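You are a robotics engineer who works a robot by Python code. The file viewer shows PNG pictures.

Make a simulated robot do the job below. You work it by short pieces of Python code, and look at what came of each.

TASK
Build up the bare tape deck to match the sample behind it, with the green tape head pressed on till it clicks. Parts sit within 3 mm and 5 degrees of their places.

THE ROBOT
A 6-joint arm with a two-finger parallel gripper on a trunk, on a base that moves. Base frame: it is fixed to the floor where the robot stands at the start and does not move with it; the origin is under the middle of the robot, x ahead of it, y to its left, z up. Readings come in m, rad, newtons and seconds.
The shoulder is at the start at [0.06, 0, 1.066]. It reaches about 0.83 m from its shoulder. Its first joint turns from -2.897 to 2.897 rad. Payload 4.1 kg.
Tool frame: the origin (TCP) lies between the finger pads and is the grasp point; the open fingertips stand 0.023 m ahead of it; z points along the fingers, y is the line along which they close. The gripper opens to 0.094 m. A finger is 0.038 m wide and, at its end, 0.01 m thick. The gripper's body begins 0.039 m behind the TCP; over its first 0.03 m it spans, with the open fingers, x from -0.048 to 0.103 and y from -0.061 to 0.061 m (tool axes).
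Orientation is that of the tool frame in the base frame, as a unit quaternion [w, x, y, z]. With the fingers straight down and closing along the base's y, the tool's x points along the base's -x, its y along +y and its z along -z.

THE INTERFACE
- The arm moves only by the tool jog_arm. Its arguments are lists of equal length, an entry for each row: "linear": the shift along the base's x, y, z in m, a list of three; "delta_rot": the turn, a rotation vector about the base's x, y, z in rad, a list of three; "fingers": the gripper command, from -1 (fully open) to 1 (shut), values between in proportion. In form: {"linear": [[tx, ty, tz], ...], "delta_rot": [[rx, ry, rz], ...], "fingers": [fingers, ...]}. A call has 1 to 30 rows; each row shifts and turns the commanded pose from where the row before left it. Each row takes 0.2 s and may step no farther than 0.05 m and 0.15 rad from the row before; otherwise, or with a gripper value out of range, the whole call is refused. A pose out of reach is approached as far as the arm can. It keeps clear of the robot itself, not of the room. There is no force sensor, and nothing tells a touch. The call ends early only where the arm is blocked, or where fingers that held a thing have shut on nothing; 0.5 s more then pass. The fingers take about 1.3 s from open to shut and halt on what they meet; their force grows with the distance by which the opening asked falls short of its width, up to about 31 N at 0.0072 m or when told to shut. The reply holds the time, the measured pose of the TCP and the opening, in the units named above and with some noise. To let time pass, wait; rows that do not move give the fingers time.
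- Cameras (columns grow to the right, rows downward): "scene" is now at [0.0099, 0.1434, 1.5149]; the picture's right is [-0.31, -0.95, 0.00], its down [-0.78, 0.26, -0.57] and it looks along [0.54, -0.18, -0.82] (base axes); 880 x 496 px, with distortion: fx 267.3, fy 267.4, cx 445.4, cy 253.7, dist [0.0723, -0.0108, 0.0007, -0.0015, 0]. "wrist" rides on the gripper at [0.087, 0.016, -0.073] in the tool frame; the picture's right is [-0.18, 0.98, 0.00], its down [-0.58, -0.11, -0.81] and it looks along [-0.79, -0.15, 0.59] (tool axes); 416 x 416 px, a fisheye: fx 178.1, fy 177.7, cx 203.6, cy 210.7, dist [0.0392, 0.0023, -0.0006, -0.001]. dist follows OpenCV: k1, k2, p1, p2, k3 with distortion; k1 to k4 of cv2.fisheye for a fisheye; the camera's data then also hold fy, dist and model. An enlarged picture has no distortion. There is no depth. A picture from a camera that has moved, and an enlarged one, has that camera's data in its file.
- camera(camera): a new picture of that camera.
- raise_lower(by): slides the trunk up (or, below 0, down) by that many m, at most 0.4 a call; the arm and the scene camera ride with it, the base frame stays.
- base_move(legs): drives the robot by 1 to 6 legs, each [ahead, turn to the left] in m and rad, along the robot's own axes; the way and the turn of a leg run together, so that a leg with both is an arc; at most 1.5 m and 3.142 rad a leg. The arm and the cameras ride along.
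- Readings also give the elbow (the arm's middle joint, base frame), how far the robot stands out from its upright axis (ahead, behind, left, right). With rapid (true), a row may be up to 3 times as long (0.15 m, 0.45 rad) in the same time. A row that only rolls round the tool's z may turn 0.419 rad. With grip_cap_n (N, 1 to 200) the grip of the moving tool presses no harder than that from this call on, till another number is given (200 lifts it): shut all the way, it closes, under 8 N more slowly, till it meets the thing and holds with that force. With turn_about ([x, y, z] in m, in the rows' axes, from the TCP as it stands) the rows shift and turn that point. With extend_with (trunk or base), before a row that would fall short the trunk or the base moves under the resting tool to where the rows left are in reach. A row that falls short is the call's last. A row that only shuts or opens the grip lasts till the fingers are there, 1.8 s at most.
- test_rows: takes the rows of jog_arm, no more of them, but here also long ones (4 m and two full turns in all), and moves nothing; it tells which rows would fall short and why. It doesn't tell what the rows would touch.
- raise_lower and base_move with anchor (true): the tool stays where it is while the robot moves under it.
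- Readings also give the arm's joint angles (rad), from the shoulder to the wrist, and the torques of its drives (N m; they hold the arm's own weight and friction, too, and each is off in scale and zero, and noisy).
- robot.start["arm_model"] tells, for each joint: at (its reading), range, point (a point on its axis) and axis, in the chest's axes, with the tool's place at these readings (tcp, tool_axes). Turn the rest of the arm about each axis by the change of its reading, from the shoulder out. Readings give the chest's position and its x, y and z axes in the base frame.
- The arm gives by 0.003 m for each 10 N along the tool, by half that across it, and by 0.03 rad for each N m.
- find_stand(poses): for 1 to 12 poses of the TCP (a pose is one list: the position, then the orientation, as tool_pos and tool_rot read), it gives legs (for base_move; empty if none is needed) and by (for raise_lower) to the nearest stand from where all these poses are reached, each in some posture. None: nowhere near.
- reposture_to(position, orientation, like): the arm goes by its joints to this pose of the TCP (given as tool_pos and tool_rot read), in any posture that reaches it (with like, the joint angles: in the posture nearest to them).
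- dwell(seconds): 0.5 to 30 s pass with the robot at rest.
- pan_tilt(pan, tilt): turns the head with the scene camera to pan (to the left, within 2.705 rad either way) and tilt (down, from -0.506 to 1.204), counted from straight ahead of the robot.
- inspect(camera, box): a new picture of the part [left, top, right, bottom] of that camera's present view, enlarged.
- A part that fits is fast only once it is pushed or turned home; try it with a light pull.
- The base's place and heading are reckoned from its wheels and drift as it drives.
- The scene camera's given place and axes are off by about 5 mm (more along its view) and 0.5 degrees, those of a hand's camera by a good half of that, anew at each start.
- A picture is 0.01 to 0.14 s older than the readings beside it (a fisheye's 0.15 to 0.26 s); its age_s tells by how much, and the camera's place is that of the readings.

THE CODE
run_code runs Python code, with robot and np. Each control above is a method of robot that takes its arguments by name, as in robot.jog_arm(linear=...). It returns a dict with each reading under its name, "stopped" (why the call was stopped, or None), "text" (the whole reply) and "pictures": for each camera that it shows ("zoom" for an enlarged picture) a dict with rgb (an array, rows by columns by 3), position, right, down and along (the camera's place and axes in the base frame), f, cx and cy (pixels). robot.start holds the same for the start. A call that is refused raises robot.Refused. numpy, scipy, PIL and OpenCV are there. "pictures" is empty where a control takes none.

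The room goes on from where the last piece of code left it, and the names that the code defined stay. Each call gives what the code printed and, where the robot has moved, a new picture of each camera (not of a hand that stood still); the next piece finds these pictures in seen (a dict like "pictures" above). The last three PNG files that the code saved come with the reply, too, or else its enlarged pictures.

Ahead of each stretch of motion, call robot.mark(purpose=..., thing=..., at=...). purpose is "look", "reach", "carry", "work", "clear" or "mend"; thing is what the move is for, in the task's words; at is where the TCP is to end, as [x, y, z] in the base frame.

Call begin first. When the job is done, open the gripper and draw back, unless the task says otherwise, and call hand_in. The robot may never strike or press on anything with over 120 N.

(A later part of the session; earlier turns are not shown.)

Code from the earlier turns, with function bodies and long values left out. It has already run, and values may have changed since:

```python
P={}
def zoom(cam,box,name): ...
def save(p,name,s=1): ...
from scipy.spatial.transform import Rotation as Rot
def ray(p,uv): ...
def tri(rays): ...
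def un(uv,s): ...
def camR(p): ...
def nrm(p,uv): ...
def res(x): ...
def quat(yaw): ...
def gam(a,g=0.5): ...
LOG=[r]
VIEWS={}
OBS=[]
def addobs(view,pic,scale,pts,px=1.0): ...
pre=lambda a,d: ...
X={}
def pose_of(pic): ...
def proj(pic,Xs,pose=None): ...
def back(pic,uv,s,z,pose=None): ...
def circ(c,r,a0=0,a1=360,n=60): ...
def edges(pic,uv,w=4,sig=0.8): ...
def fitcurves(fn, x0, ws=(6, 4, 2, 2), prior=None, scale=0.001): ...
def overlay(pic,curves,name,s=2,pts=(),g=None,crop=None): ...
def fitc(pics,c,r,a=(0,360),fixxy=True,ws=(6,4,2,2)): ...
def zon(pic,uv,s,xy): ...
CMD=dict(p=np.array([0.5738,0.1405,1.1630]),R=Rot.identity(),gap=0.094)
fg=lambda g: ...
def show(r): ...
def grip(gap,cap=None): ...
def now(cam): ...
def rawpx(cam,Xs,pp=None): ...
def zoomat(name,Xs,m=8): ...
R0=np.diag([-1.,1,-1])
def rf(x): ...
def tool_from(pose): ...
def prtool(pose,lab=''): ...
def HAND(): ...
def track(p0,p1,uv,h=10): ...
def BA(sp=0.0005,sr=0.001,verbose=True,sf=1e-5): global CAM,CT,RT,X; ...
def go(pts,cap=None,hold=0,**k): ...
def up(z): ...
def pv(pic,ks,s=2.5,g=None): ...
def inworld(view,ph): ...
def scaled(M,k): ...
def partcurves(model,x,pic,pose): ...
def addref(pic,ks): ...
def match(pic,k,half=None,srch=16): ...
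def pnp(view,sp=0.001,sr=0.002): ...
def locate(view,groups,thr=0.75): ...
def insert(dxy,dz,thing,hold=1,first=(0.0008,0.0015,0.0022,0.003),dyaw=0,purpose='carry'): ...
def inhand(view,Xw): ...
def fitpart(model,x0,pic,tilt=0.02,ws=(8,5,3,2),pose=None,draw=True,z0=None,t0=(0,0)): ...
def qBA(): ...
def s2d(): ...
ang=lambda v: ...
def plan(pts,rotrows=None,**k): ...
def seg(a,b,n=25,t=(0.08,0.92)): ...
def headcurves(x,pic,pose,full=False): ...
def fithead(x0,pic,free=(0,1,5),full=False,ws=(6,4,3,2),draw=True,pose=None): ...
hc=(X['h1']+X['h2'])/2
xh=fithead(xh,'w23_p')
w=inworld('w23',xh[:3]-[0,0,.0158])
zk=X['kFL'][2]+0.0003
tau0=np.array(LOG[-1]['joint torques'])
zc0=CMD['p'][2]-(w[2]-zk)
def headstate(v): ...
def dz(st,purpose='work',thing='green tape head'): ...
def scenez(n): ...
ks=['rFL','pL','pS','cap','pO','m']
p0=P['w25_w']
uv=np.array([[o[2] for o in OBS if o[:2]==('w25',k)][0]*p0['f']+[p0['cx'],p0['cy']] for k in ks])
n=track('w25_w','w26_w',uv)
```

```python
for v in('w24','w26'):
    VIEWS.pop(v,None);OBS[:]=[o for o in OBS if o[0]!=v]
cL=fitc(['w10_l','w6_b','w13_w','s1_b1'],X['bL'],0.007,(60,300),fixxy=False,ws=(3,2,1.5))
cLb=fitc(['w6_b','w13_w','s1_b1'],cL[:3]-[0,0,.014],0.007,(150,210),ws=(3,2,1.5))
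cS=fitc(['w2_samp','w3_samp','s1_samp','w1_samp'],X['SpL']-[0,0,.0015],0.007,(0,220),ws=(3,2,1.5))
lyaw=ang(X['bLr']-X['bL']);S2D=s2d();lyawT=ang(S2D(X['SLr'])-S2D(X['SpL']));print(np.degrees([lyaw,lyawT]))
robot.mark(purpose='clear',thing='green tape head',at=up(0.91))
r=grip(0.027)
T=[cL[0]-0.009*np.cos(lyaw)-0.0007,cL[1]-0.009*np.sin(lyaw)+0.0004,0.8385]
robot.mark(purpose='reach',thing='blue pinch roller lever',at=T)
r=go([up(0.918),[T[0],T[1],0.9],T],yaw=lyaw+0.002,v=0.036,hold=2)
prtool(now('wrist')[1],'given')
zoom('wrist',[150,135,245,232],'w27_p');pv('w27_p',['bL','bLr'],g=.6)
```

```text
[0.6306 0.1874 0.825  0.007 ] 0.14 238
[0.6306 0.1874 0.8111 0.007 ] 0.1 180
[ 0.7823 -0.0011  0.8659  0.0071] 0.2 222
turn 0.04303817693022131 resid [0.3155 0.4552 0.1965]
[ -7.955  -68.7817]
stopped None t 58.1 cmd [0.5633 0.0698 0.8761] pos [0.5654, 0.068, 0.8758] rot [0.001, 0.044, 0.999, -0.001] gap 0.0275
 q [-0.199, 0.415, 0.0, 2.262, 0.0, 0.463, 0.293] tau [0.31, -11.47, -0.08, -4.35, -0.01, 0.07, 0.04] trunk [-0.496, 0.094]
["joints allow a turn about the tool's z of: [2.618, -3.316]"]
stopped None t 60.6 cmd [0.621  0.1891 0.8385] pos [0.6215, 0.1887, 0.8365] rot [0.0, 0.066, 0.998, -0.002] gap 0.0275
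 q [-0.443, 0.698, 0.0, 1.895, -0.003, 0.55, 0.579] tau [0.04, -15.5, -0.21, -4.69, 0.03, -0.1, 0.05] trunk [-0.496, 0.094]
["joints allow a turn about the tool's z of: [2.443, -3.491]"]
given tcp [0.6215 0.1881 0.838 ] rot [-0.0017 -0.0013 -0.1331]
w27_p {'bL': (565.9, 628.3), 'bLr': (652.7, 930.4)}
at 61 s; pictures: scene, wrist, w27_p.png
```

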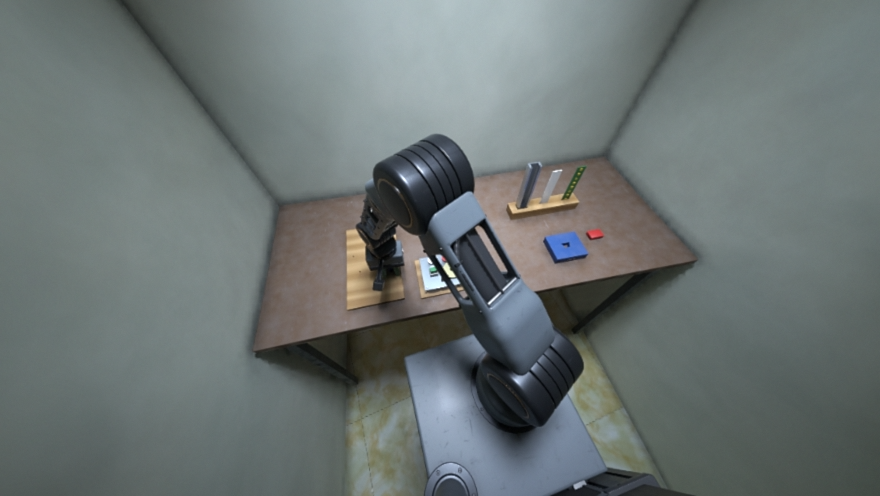

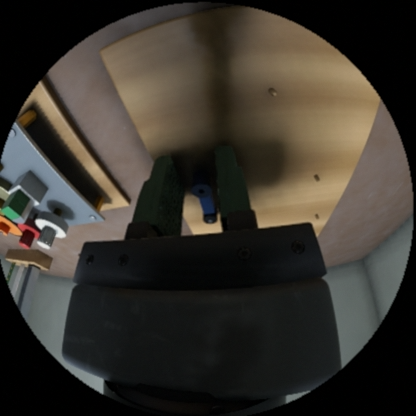

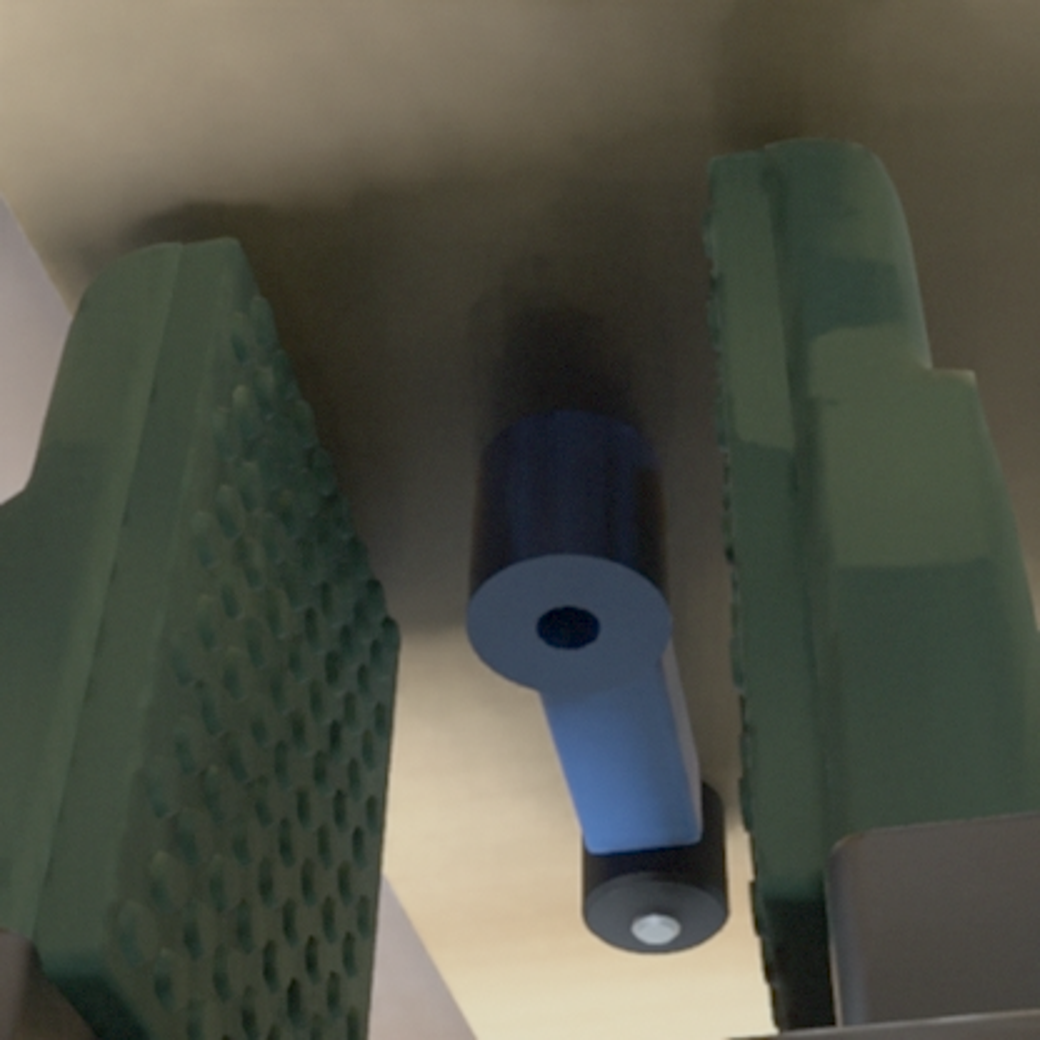

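```python
addobs('w27','w27_p',2.5,dict(bL=(568,627.5),bLr=(656,931)),1.2)
zoom('wrist',[10,165,110,250],'w27_d');pv('w27_d',['rBL','cBL','kFL','kBL','kFR'])
zoom('wrist',[262,82,328,224],'w27_g');pv('w27_g',['bg1','bg2','bg3'])
r=grip(0.0)
zoom('wrist',[150,135,245,232],'w28_p');save(gam(P['w28_p']['rgb'],.6),'w28_p',2.5)
```

```text
w27_d {'rBL': (922.5, 591.6), 'cBL': (1003.8, 601.0), 'kFL': (176.5, 357.1), 'kBL': (460.1, 502.9), 'kFR': (8.9, 398.1)}
w27_g {'bg1': (338.4, 232.5), 'bg2': (577.0, 783.1), 'bg3': (568.0, 1007.4)}
stopped None t 61.4 cmd [0.621  0.1891 0.8385] pos [0.6215, 0.1888, 0.8364] rot [0.0, 0.066, 0.998, -0.002] gap 0.013
 q [-0.443, 0.698, 0.0, 1.895, -0.005, 0.55, 0.579] tau [0.39, -15.88, -0.14, -4.77, -0.01, 0.0, 0.01] trunk [-0.496, 0.094]
["joints allow a turn about the tool's z of: [2.443, -3.491]"]
at 61 s; pictures: scene, wrist, w27_d.png, w27_g.png, w28_p.png
```

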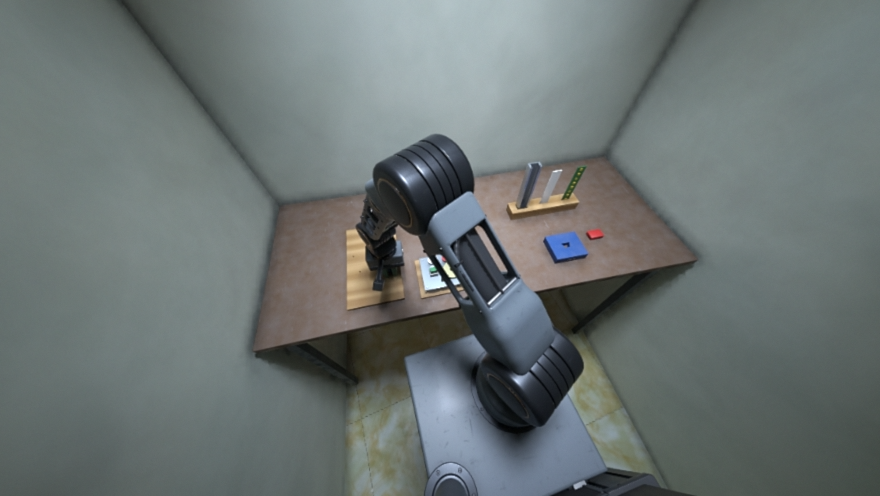

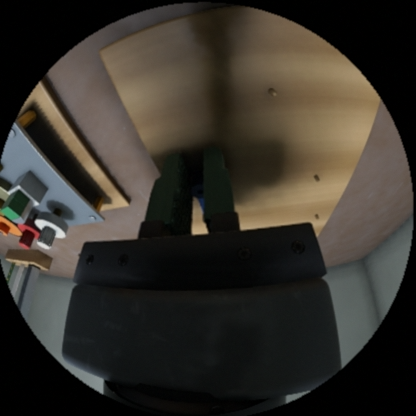

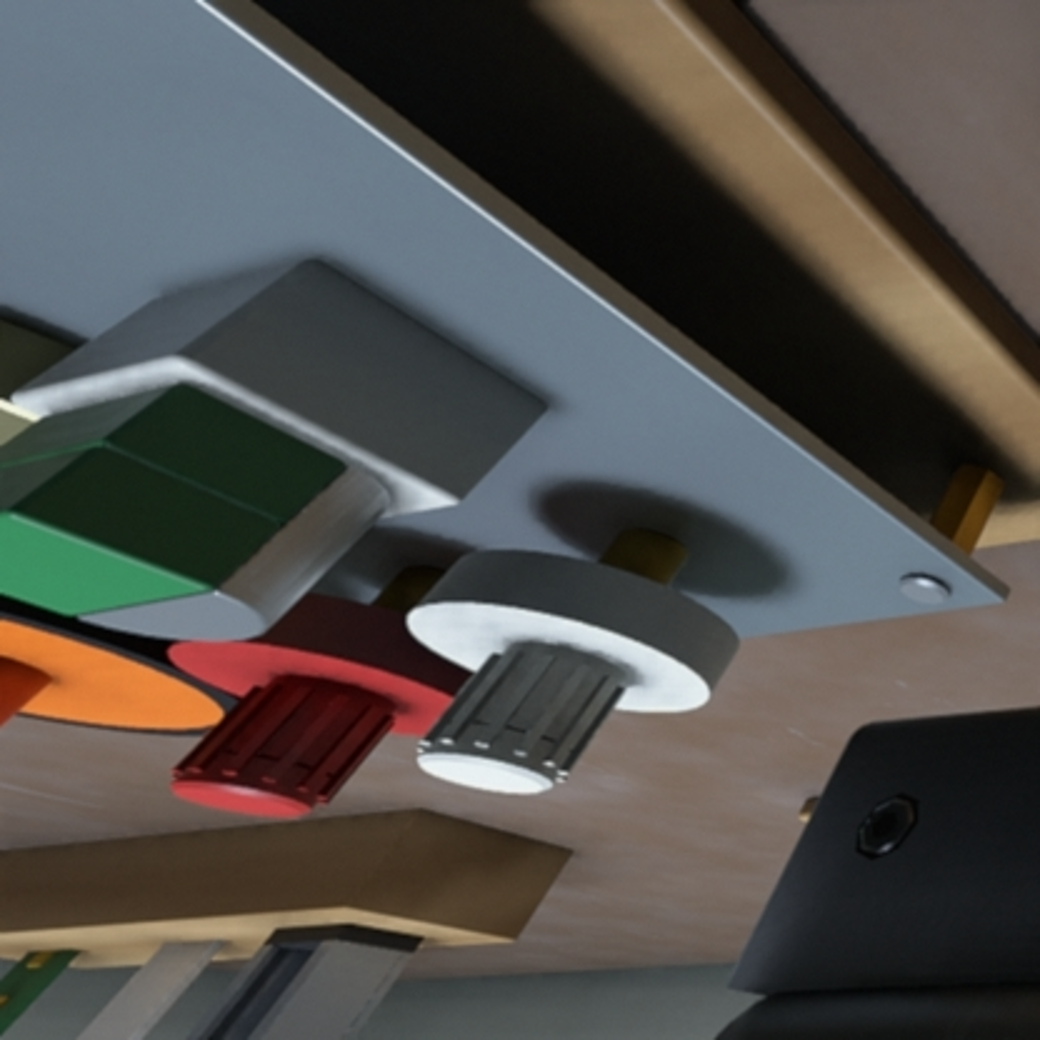

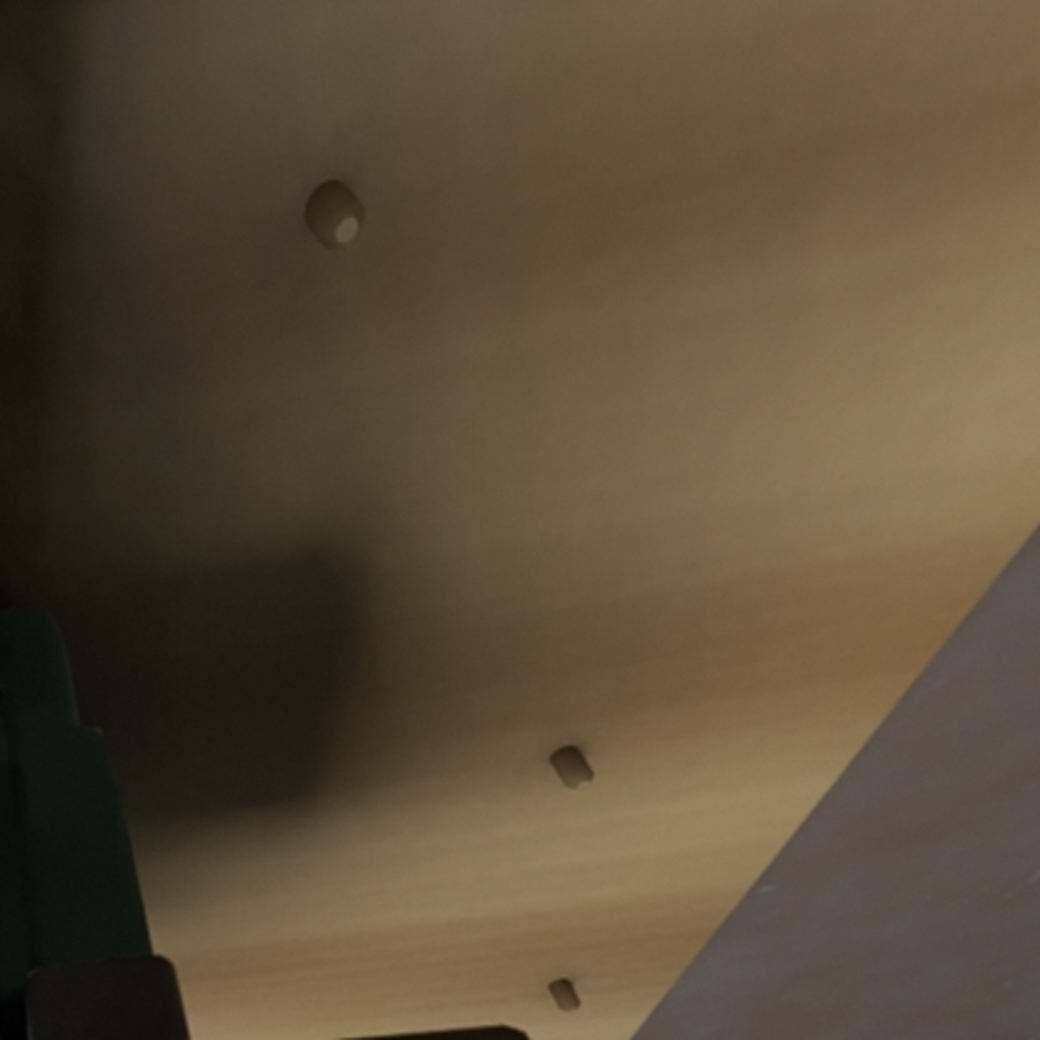

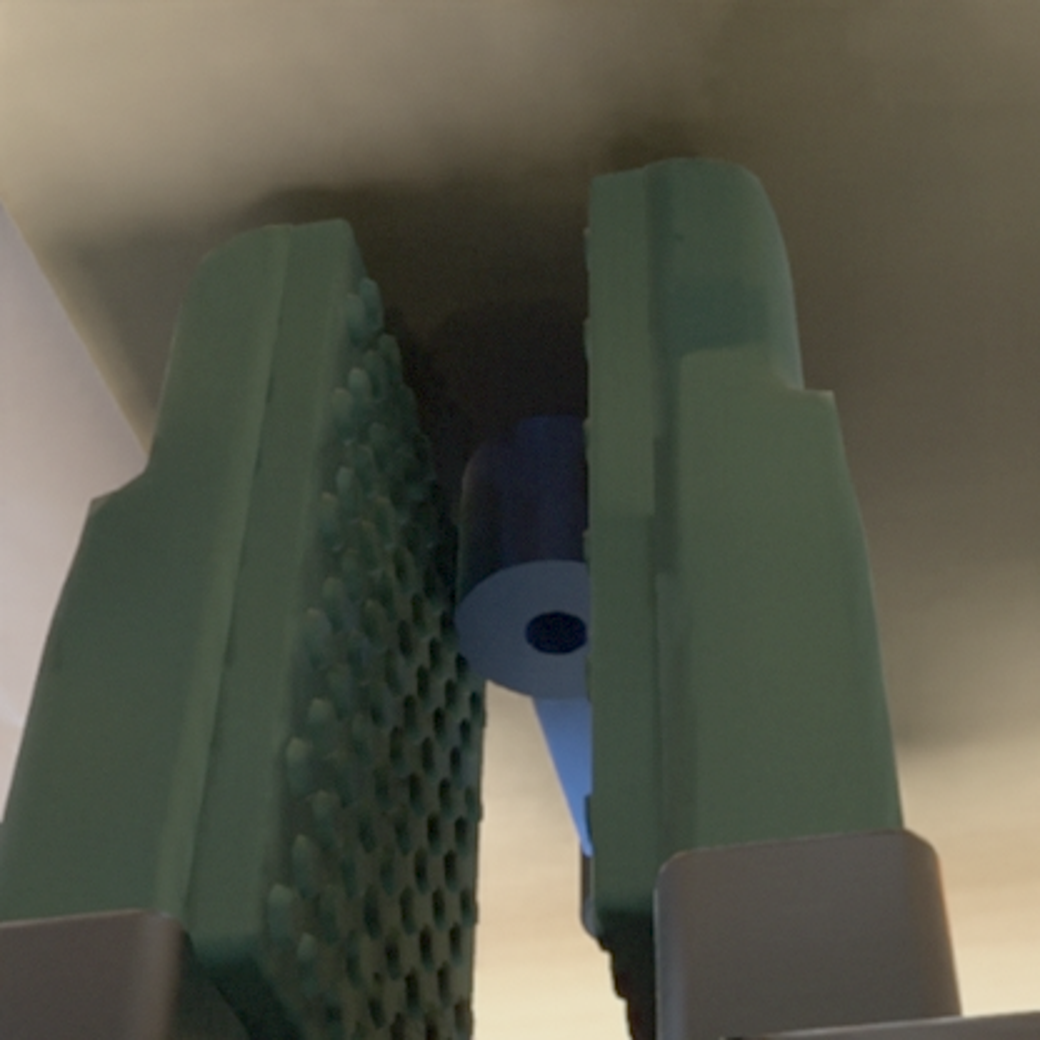

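```python
addobs('w27','w27_g',2.5,dict(bg1=(346,230),bg2=(583,783),bg3=(572,1008)),1.5)
addobs('w27','w27_d',2.5,dict(rBL=(924,592),cBL=(1005,601),kFL=(179,356),kBL=(461,503),kFR=(9,398)),1.5)
qBA();prtool(CAM['w27']);a,b=inhand('w27',X['bL']),inhand('w27',X['bLr']);print(a*1000,b*1000,np.degrees(ang(b-a)))
def levcurves(x,pic,pose):
    R=Rot.from_rotvec(x[3:6]).as_matrix()
    L=[circ([0,0,0],0.007,165,325,30),circ([0,0,0],0.0021,110,400,14),circ([0,0,-0.014],0.007,160,250,14),seg([0.008,-x[6],-0.002],[0.028,-x[6],-0.002],30)]
    return [(pic,proj(pic,l@R.T+x[:3],pose)) for l in L]
def fitlev(x0,pic,free=(0,1,5),ws=(7,4,3,2),draw=True):
    pose=HAND();free=list(free)
    def f(y):
        x=np.array(x0,float);x[free]=y;return x
    y,m,n=fitcurves(lambda y:levcurves(f(y),pic,pose),np.array(x0)[free],ws);x=f(y)
    print('lever',np.round(x*1000,2),round(m,2),n)
    if draw: overlay(pic,[c[1] for c in levcurves(x,pic,pose)],'o_'+pic,2.5,g=.6)
    return x
xl0=fitlev(np.r_[a,0,0,ang(b-a),0.005],'w27_p',free=(0,1,6),draw=False)
xl=fitlev(xl0,'w28_p')
S2D=s2d();lyawT=ang(S2D(X['SLr'])-S2D(X['SpL']));Ll=np.linalg.norm((X['bLr']-X['bL'])[:2]);print(np.degrees(lyawT),Ll,np.linalg.norm((X['SLr']-X['SpL'])[:2]))
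cr=fitc(['w27_p','w10_l'],X['bLr']-[0,0,.002],0.0064,(-90,30),ws=(3,2,1.5))
for d in (-4,-3,-2,-1,0,1):
    th=lyawT+np.radians(d);u=np.array([np.cos(th),np.sin(th)]);v=np.array([-u[1],u[0]])
    print(d,'roller-capstan',round((np.linalg.norm(X['pL'][:2]+Ll*u-X['cap'][:2])-cr[3]-0.002)*1000,2),'arm-stop',round((-(X['pS']-X['pL'])[:2]@v-xl0[6]-0.00175)*1000,2),'stop along',round((X['pS']-X['pL'])[:2]@u*1000,1),'head corner',np.round([(S2D(X['SgFR'])-X['pL'])[:2]@q*1000 for q in(u,v)],1))
```

```text
cost 264.1306201671613 n 962 rms 0.6698062617340299
odo [0.0017 0.001  0.0004] f [0. 0.] [0. 0.] fing [ 0.0009 -0.0009] CT [ 0.0789  0.0185 -0.0693] deck 0.1510520830301812 0.10910659328871508
 tcp [0.6215 0.1878 0.8378] rot [-0.0024 -0.0013 -0.1336]
[  8.9385   0.8677 -12.8843] [ 49.0621   0.6868 -13.766 ] -0.2582845952099695
lever [  8.85   0.81 -12.88   0.     0.    -4.51   3.88] 0.12 86
lever [  9.21  -0.09 -12.88   0.     0.    16.99   3.88] 0.19 88
turn 0.03545766519338352 resid [0.3182 0.441  0.1597]
-68.79978429851941 0.04012531314968038 0.04007466288423641
[0.6703 0.1819 0.8224 0.0063] 0.13 120
-4 roller-capstan 2.98 arm-stop 0.66 stop along 15.5 head corner [-1.8 22.6]
-3 roller-capstan 2.3 arm-stop 0.93 stop along 15.4 head corner [-1.4 22.7]
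-2 roller-capstan 1.64 arm-stop 1.2 stop along 15.2 head corner [-1.  22.7]
-1 roller-capstan 0.98 arm-stop 1.46 stop along 15.1 head corner [-0.6 22.7]
0 roller-capstan 0.34 arm-stop 1.73 stop along 15.0 head corner [-0.2 22.7]
1 roller-capstan -0.29 arm-stop 1.99 stop along 14.9 head corner [ 0.2 22.7]
at 61 s; pictures: o_w28_p.png
```

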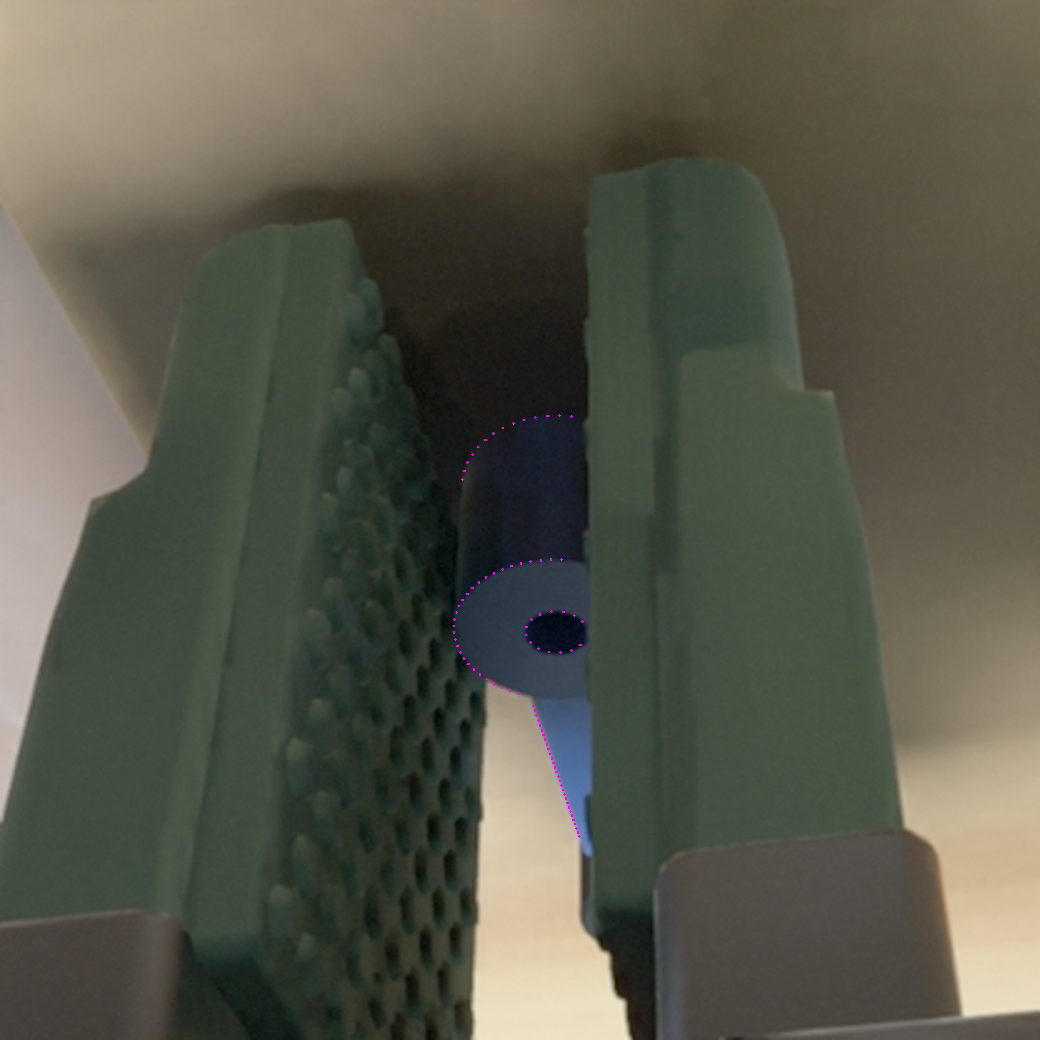

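```python
yT=lyawT-np.radians(1.2);ty=yT-xl[5];RL=Rot.from_euler('z',ty).as_matrix()
T=(X['pL']+[-0.0004,0.0003,0.004]-RL@(xl[:3]-[0,0,0.014])).tolist()
robot.mark(purpose='carry',thing='blue pinch roller lever',at=T)
r=go([up(0.912),[T[0],T[1],0.925],T],yaw=ty,n=12,rotrows=(1,11),rad=0.035,hold=2)
prtool(now('wrist')[1],'given')
zoom('wrist',[150,135,245,232],'w29_p');xl=fitlev(xl,'w29_p')
ks=['rFL','cFL','kFL','kBL','kFR','rBL','cBL','rFR','cFR','pS','m','pO','cap'];print(dict(zip(ks,np.round(rawpx('wrist',[X[k] for k in ks])).tolist())))
```

```text
stopped None t 64.3 cmd [0.5335 0.0613 0.8976] pos [0.5343, 0.0608, 0.8971] rot [0.001, 0.579, 0.815, 0.001] gap 0.013
 q [-0.194, 0.288, 0.0, 2.375, -0.003, 0.478, 1.435] tau [0.43, -10.76, -0.16, -4.61, 0.08, -0.01, -0.02] trunk [-0.496, 0.094]
["joints allow a turn about the tool's z of: [1.571, -4.363]"]
given tcp [0.5336 0.0616 0.8972] rot [-0.0015 -0.0036 -1.2388]
lever [  9.23  -0.03 -12.88   0.     0.    15.56   3.88] 0.12 83
{'rFL': [201.0, 98.0], 'cFL': [193.0, 85.0], 'kFL': [235.0, 131.0], 'kBL': [261.0, 139.0], 'kFR': [225.0, 155.0], 'rBL': [305.0, 132.0], 'cBL': [315.0, 127.0], 'rFR': [176.0, 207.0], 'cFR': [170.0, 208.0], 'pS': [197.0, 185.0], 'm': [192.0, 198.0], 'pO': [229.0, 221.0], 'cap': [220.0, 209.0]}
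at 64 s; pictures: scene, wrist, o_w29_p.png
```

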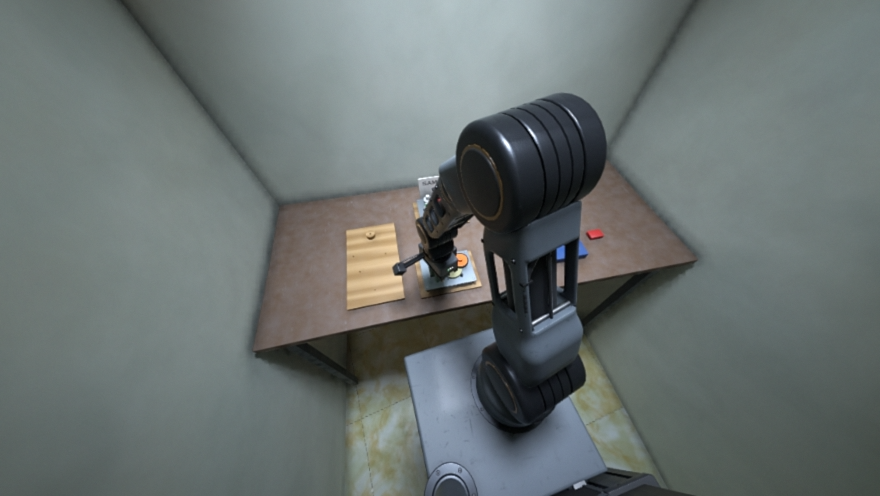

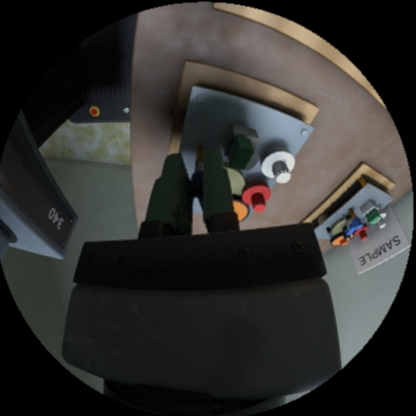

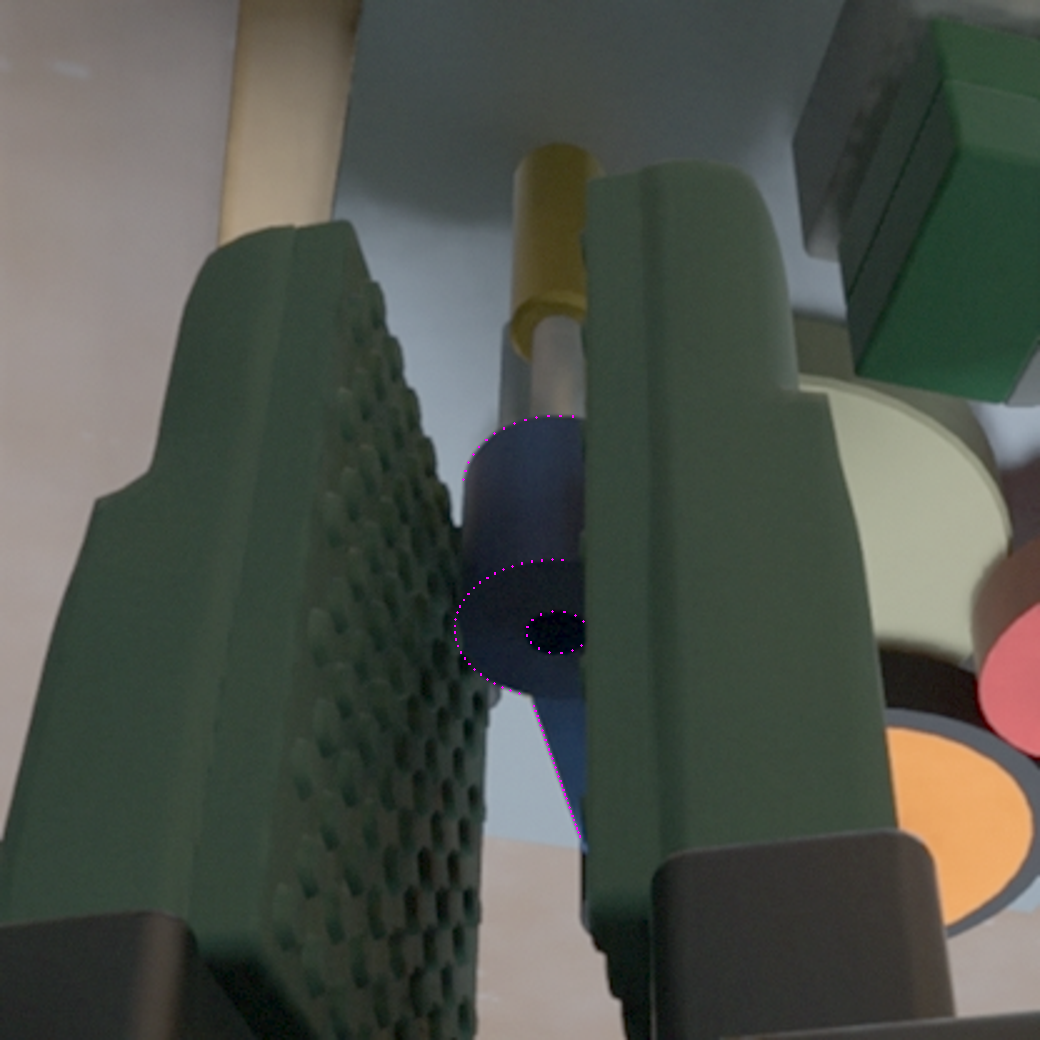

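```python
zoom('wrist',[186,78,266,160],'w29_a');pv('w29_a',['rFL','cFL','kFL','kBL','kFR'],g=.7)
zoom('wrist',[250,118,322,215],'w29_b');pv('w29_b',['rBL','cBL','kBL'],g=.8)
zoom('wrist',[308,175,396,252],'w29_c');pv('w29_c',['SrFL','ScFL','SrFR','ScFR','SpL','SLr','Scap','SpO'])
```

```text
w29_a {'rFL': (237.5, 352.1), 'cFL': (153.0, 178.0), 'kFL': (564.4, 739.3), 'kBL': (820.2, 803.0), 'kFR': (460.7, 993.9)}
w29_b {'rBL': (696.6, 214.8), 'cBL': (830.7, 137.5), 'kBL': (205.9, 337.0)}
w29_c {'SrFL': (575.0, 339.8), 'ScFL': (586.8, 296.5), 'SrFR': (31.9, 650.9), 'ScFR': (-10.2, 652.9), 'SpL': (468.0, 613.6), 'SLr': (353.7, 686.0), 'Scap': (387.8, 699.1), 'SpO': (322.6, 724.5)}
at 64 s; pictures: w29_a.png, w29_b.png, w29_c.png
```

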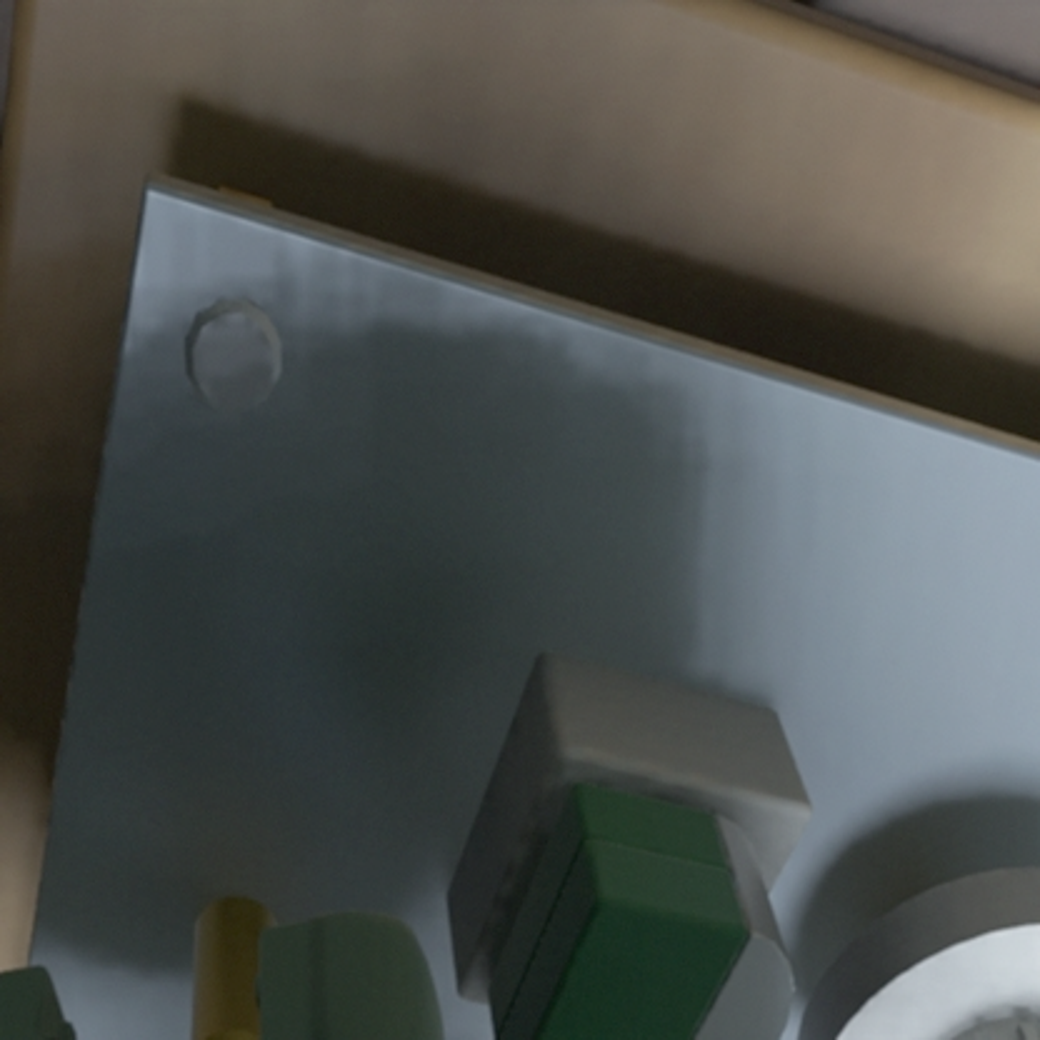

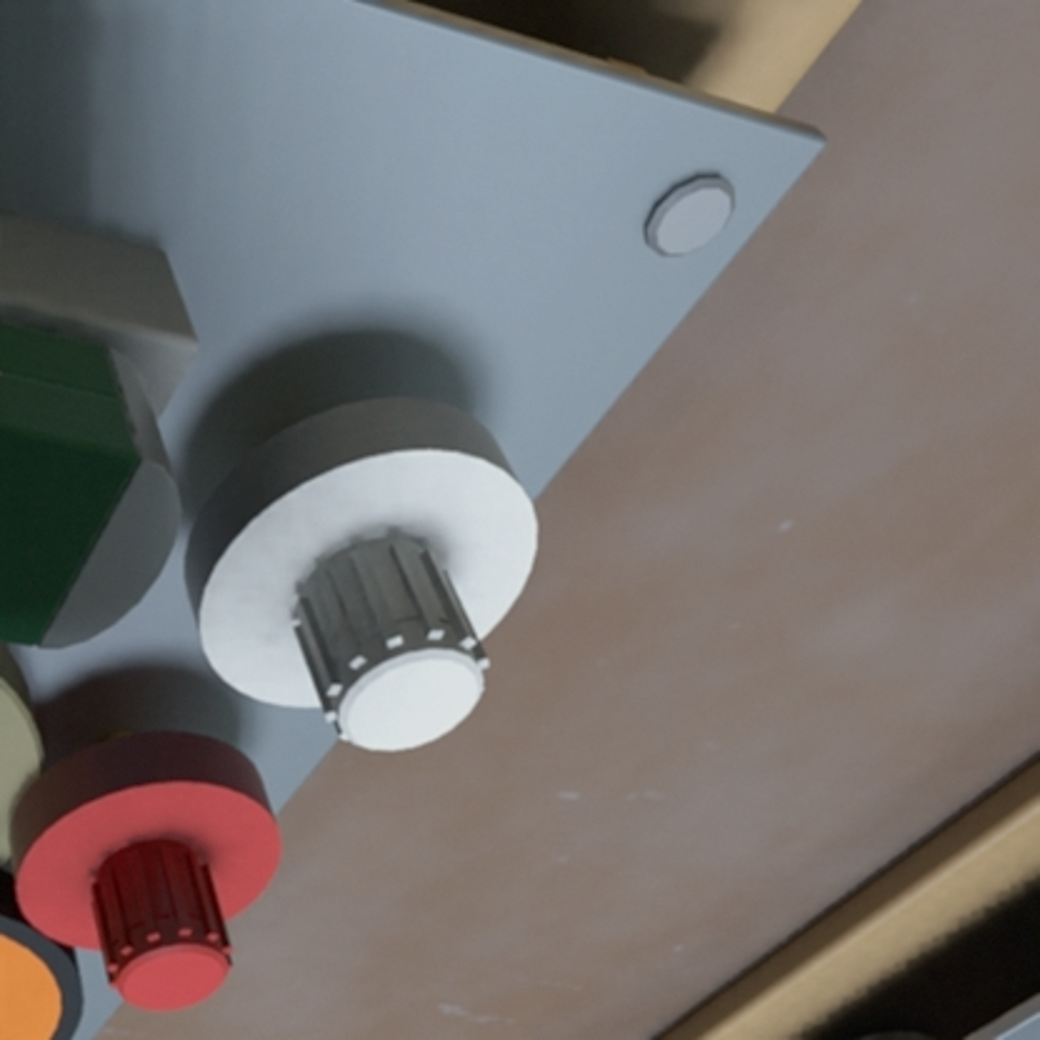

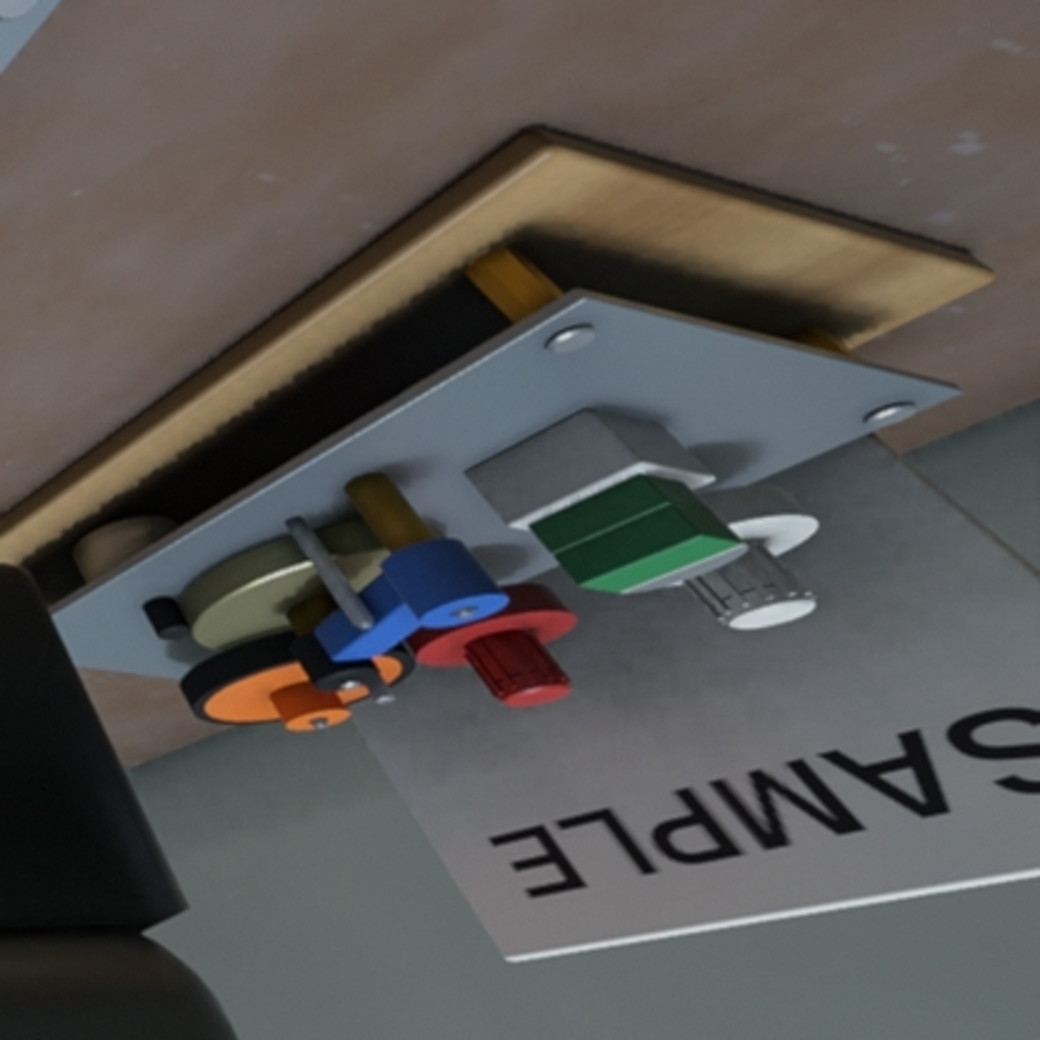

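```python
addobs('w29','w29_a',2.5,dict(rFL=(233,359),cFL=(145,186),kBL=(813,806),kFR=(457,996)),1.8)
addobs('w29','w29_b',2.5,dict(rBL=(693,220),cBL=(826,141),W=(412,703),R=(174,979)),1.5)
addobs('w27','w27_d',2.5,dict(W=(483,774),R=(241,801)),2)
addobs('w29','w29_c',2.5,dict(SrFL=(571,340),ScFL=(582,297),SpL=(465,615),SLr=(350,686),Scap=(385,700),SpO=(320,724),SrBL=(890,413),ScBL=(961,391),SW=(773,615),SR=(538,696)),1.5)
qBA();prtool(CAM['w29']);w=inworld('w29',xl[:3]-[0,0,.014]);print('offset mm',(w-X['pL'])*1000)
zp=X['cFL'][2]+0.0002
for pic,a0,a1 in(('w23_g1',100,250),('w29_p',80,190)):
    x,m,n=fitcurves(lambda x:[(pic,proj(pic,circ([x[0],x[1],zp],0.0042,a0,a1)))],X['pL'][:2],(4,3,2));print(pic,(x-X['pL'][:2])*1000,m,n)
S2D=s2d();lyawT=ang(S2D(X['SLr'])-S2D(X['SpL']));ly=Rot.from_matrix(tool_from(CAM['w29'])[0]@R0).as_rotvec()[2]+xl[5];print('yaw',np.degrees([ly,lyawT]))
print('reels',(X['W']-S2D(X['SW']))*1000,(X['R']-S2D(X['SR']))*1000)
cc_=fitc(['w15_g1','w19_g1','w11_L'],[*X['pL'][:2],0.852],0.0036,(120,250),ws=(4,3,2))
cS=fitc(['w2_samp','w3_samp','s1_samp','w1_samp','w29_c'],X['SpL']-[0,0,.001],0.007,(0,220),ws=(3,2,1.5))
overlay('w29_p',[proj('w29_p',circ([*X['pL'][:2],z],r_)) for z,r_ in((zp,.0042),(cc_[2],.0036),(cc_[2],.002),(X['pL'][2],.002))],'o1',2.5,g=.6)
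```

```text
cost 275.3634618410579 n 1002 rms 0.6722775952036537
odo [0.0017 0.0009 0.0004] f [ 0. -0.] [0. 0.] fing [ 0.0009 -0.0009] CT [ 0.079   0.0185 -0.0693] deck 0.15104538044635804 0.10915065249993129
 tcp [0.5338 0.0619 0.897 ] rot [-0.0013 -0.0041 -1.2394]
offset mm [0.1156 0.82   3.4102]
w23_g1 [ 0.6812 -0.4944] 0.20048684978886322 55
w29_p [ 0.1956 -0.7816] 0.1224825692551115 60
turn 0.021987458686818534 resid [0.3036 0.3283 0.1663]
yaw [-70.1202 -68.8274]
reels [0.4762 0.0047 0.1507] [0.0838 0.1893 0.2342]
[0.5367 0.0523 0.8518 0.0034] 0.17 170
[ 0.7823 -0.0011  0.8659  0.0071] 0.27 282
at 64 s; pictures: o1.png
```

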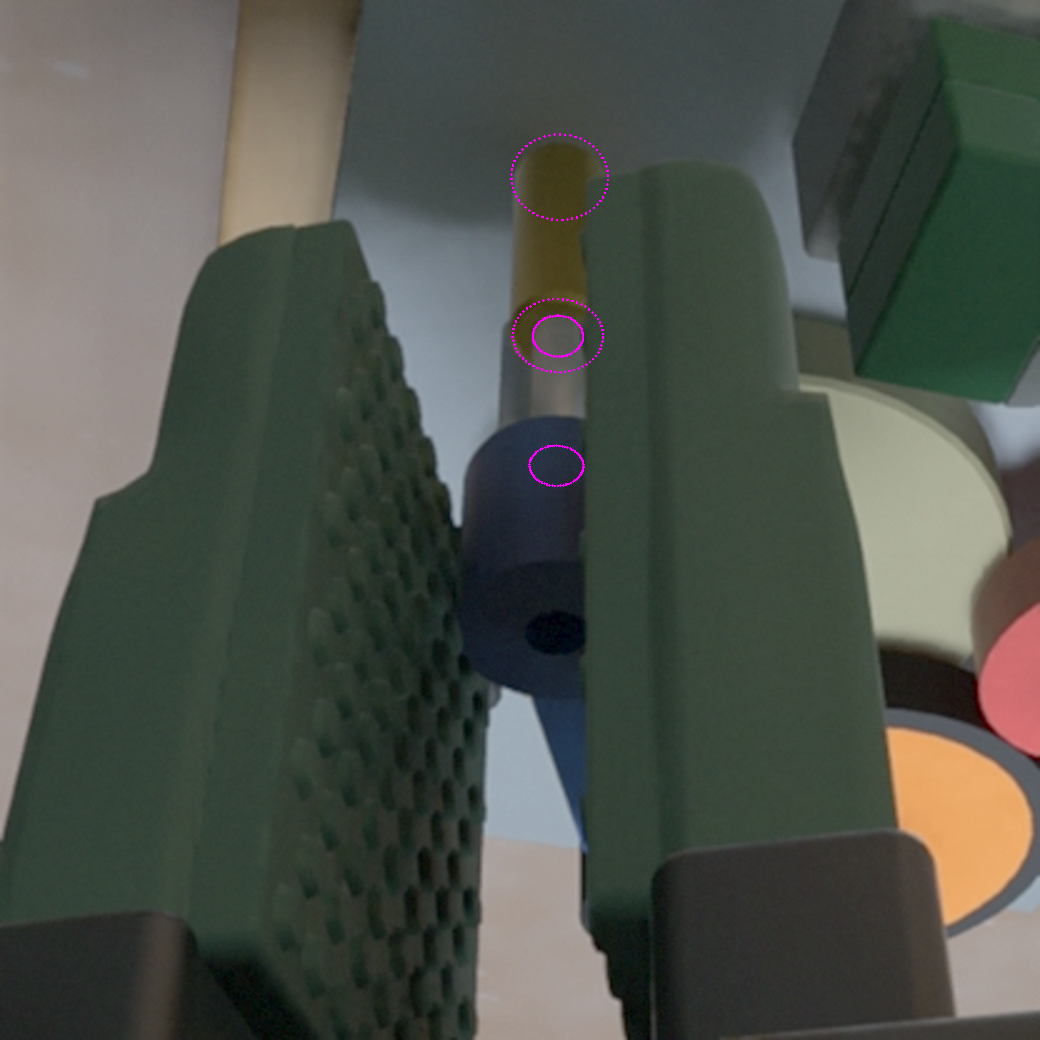

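```python
zsl=0.8519
insert(X['pL'][:2]-w[:2]+[0,-0.00005],w[2]-zsl,'blue pinch roller lever',hold=2)
addref('w29_a',['rFL','cFL']);addref('w29_b',['rBL','cBL','W','R']);addref('w29_c',['SrFL','SrBL','SpL','SLr','SW'])
locate('w30',[['rFL','cFL'],['rBL','cBL','W','R'],['SrFL','SrBL','SpL','SLr']])
zoom('wrist',[150,135,245,232],'w30_p');x=fitlev(xl,'w30_p');print('offset mm',(inworld('w30',x[:3]-[0,0,.014])-np.r_[X['pL'][:2],zsl])*1000)
zoom('scene',[415,248,480,294],'s30');save(gam(P['s30']['rgb'],.7),'s30',1.5)
```

```text
stopped None t 66.2 cmd [0.5334 0.0605 0.8793] pos [0.5347, 0.0589, 0.8782] rot [0.0, 0.579, 0.815, -0.001] gap 0.013
 q [-0.188, 0.347, 0.0, 2.374, -0.002, 0.422, 1.429] tau [0.85, -10.79, -0.17, -5.1, -0.14, -0.46, -0.01] trunk [-0.496, 0.094]
["joints allow a turn about the tool's z of: [1.571, -4.363]"]
drop SpL 14.5; w30 [-0.0018  0.0005 -0.0018  0.0001  0.001   0.0003] rms 0.99 ['rFL', 'cFL', 'rBL', 'cBL', 'W', 'R', 'SrFL', 'SrBL', 'SLr']
 tcp [0.5341 0.0606 0.8798] rot [-0.0017 -0.0031 -1.2393]
lever [  9.23  -0.05 -12.88   0.     0.    15.77   3.88] 0.15 85
offset mm [ 0.4009 -0.4784  1.038 ]
at 66 s; pictures: scene, wrist, o_w30_p.png, s30.png
```

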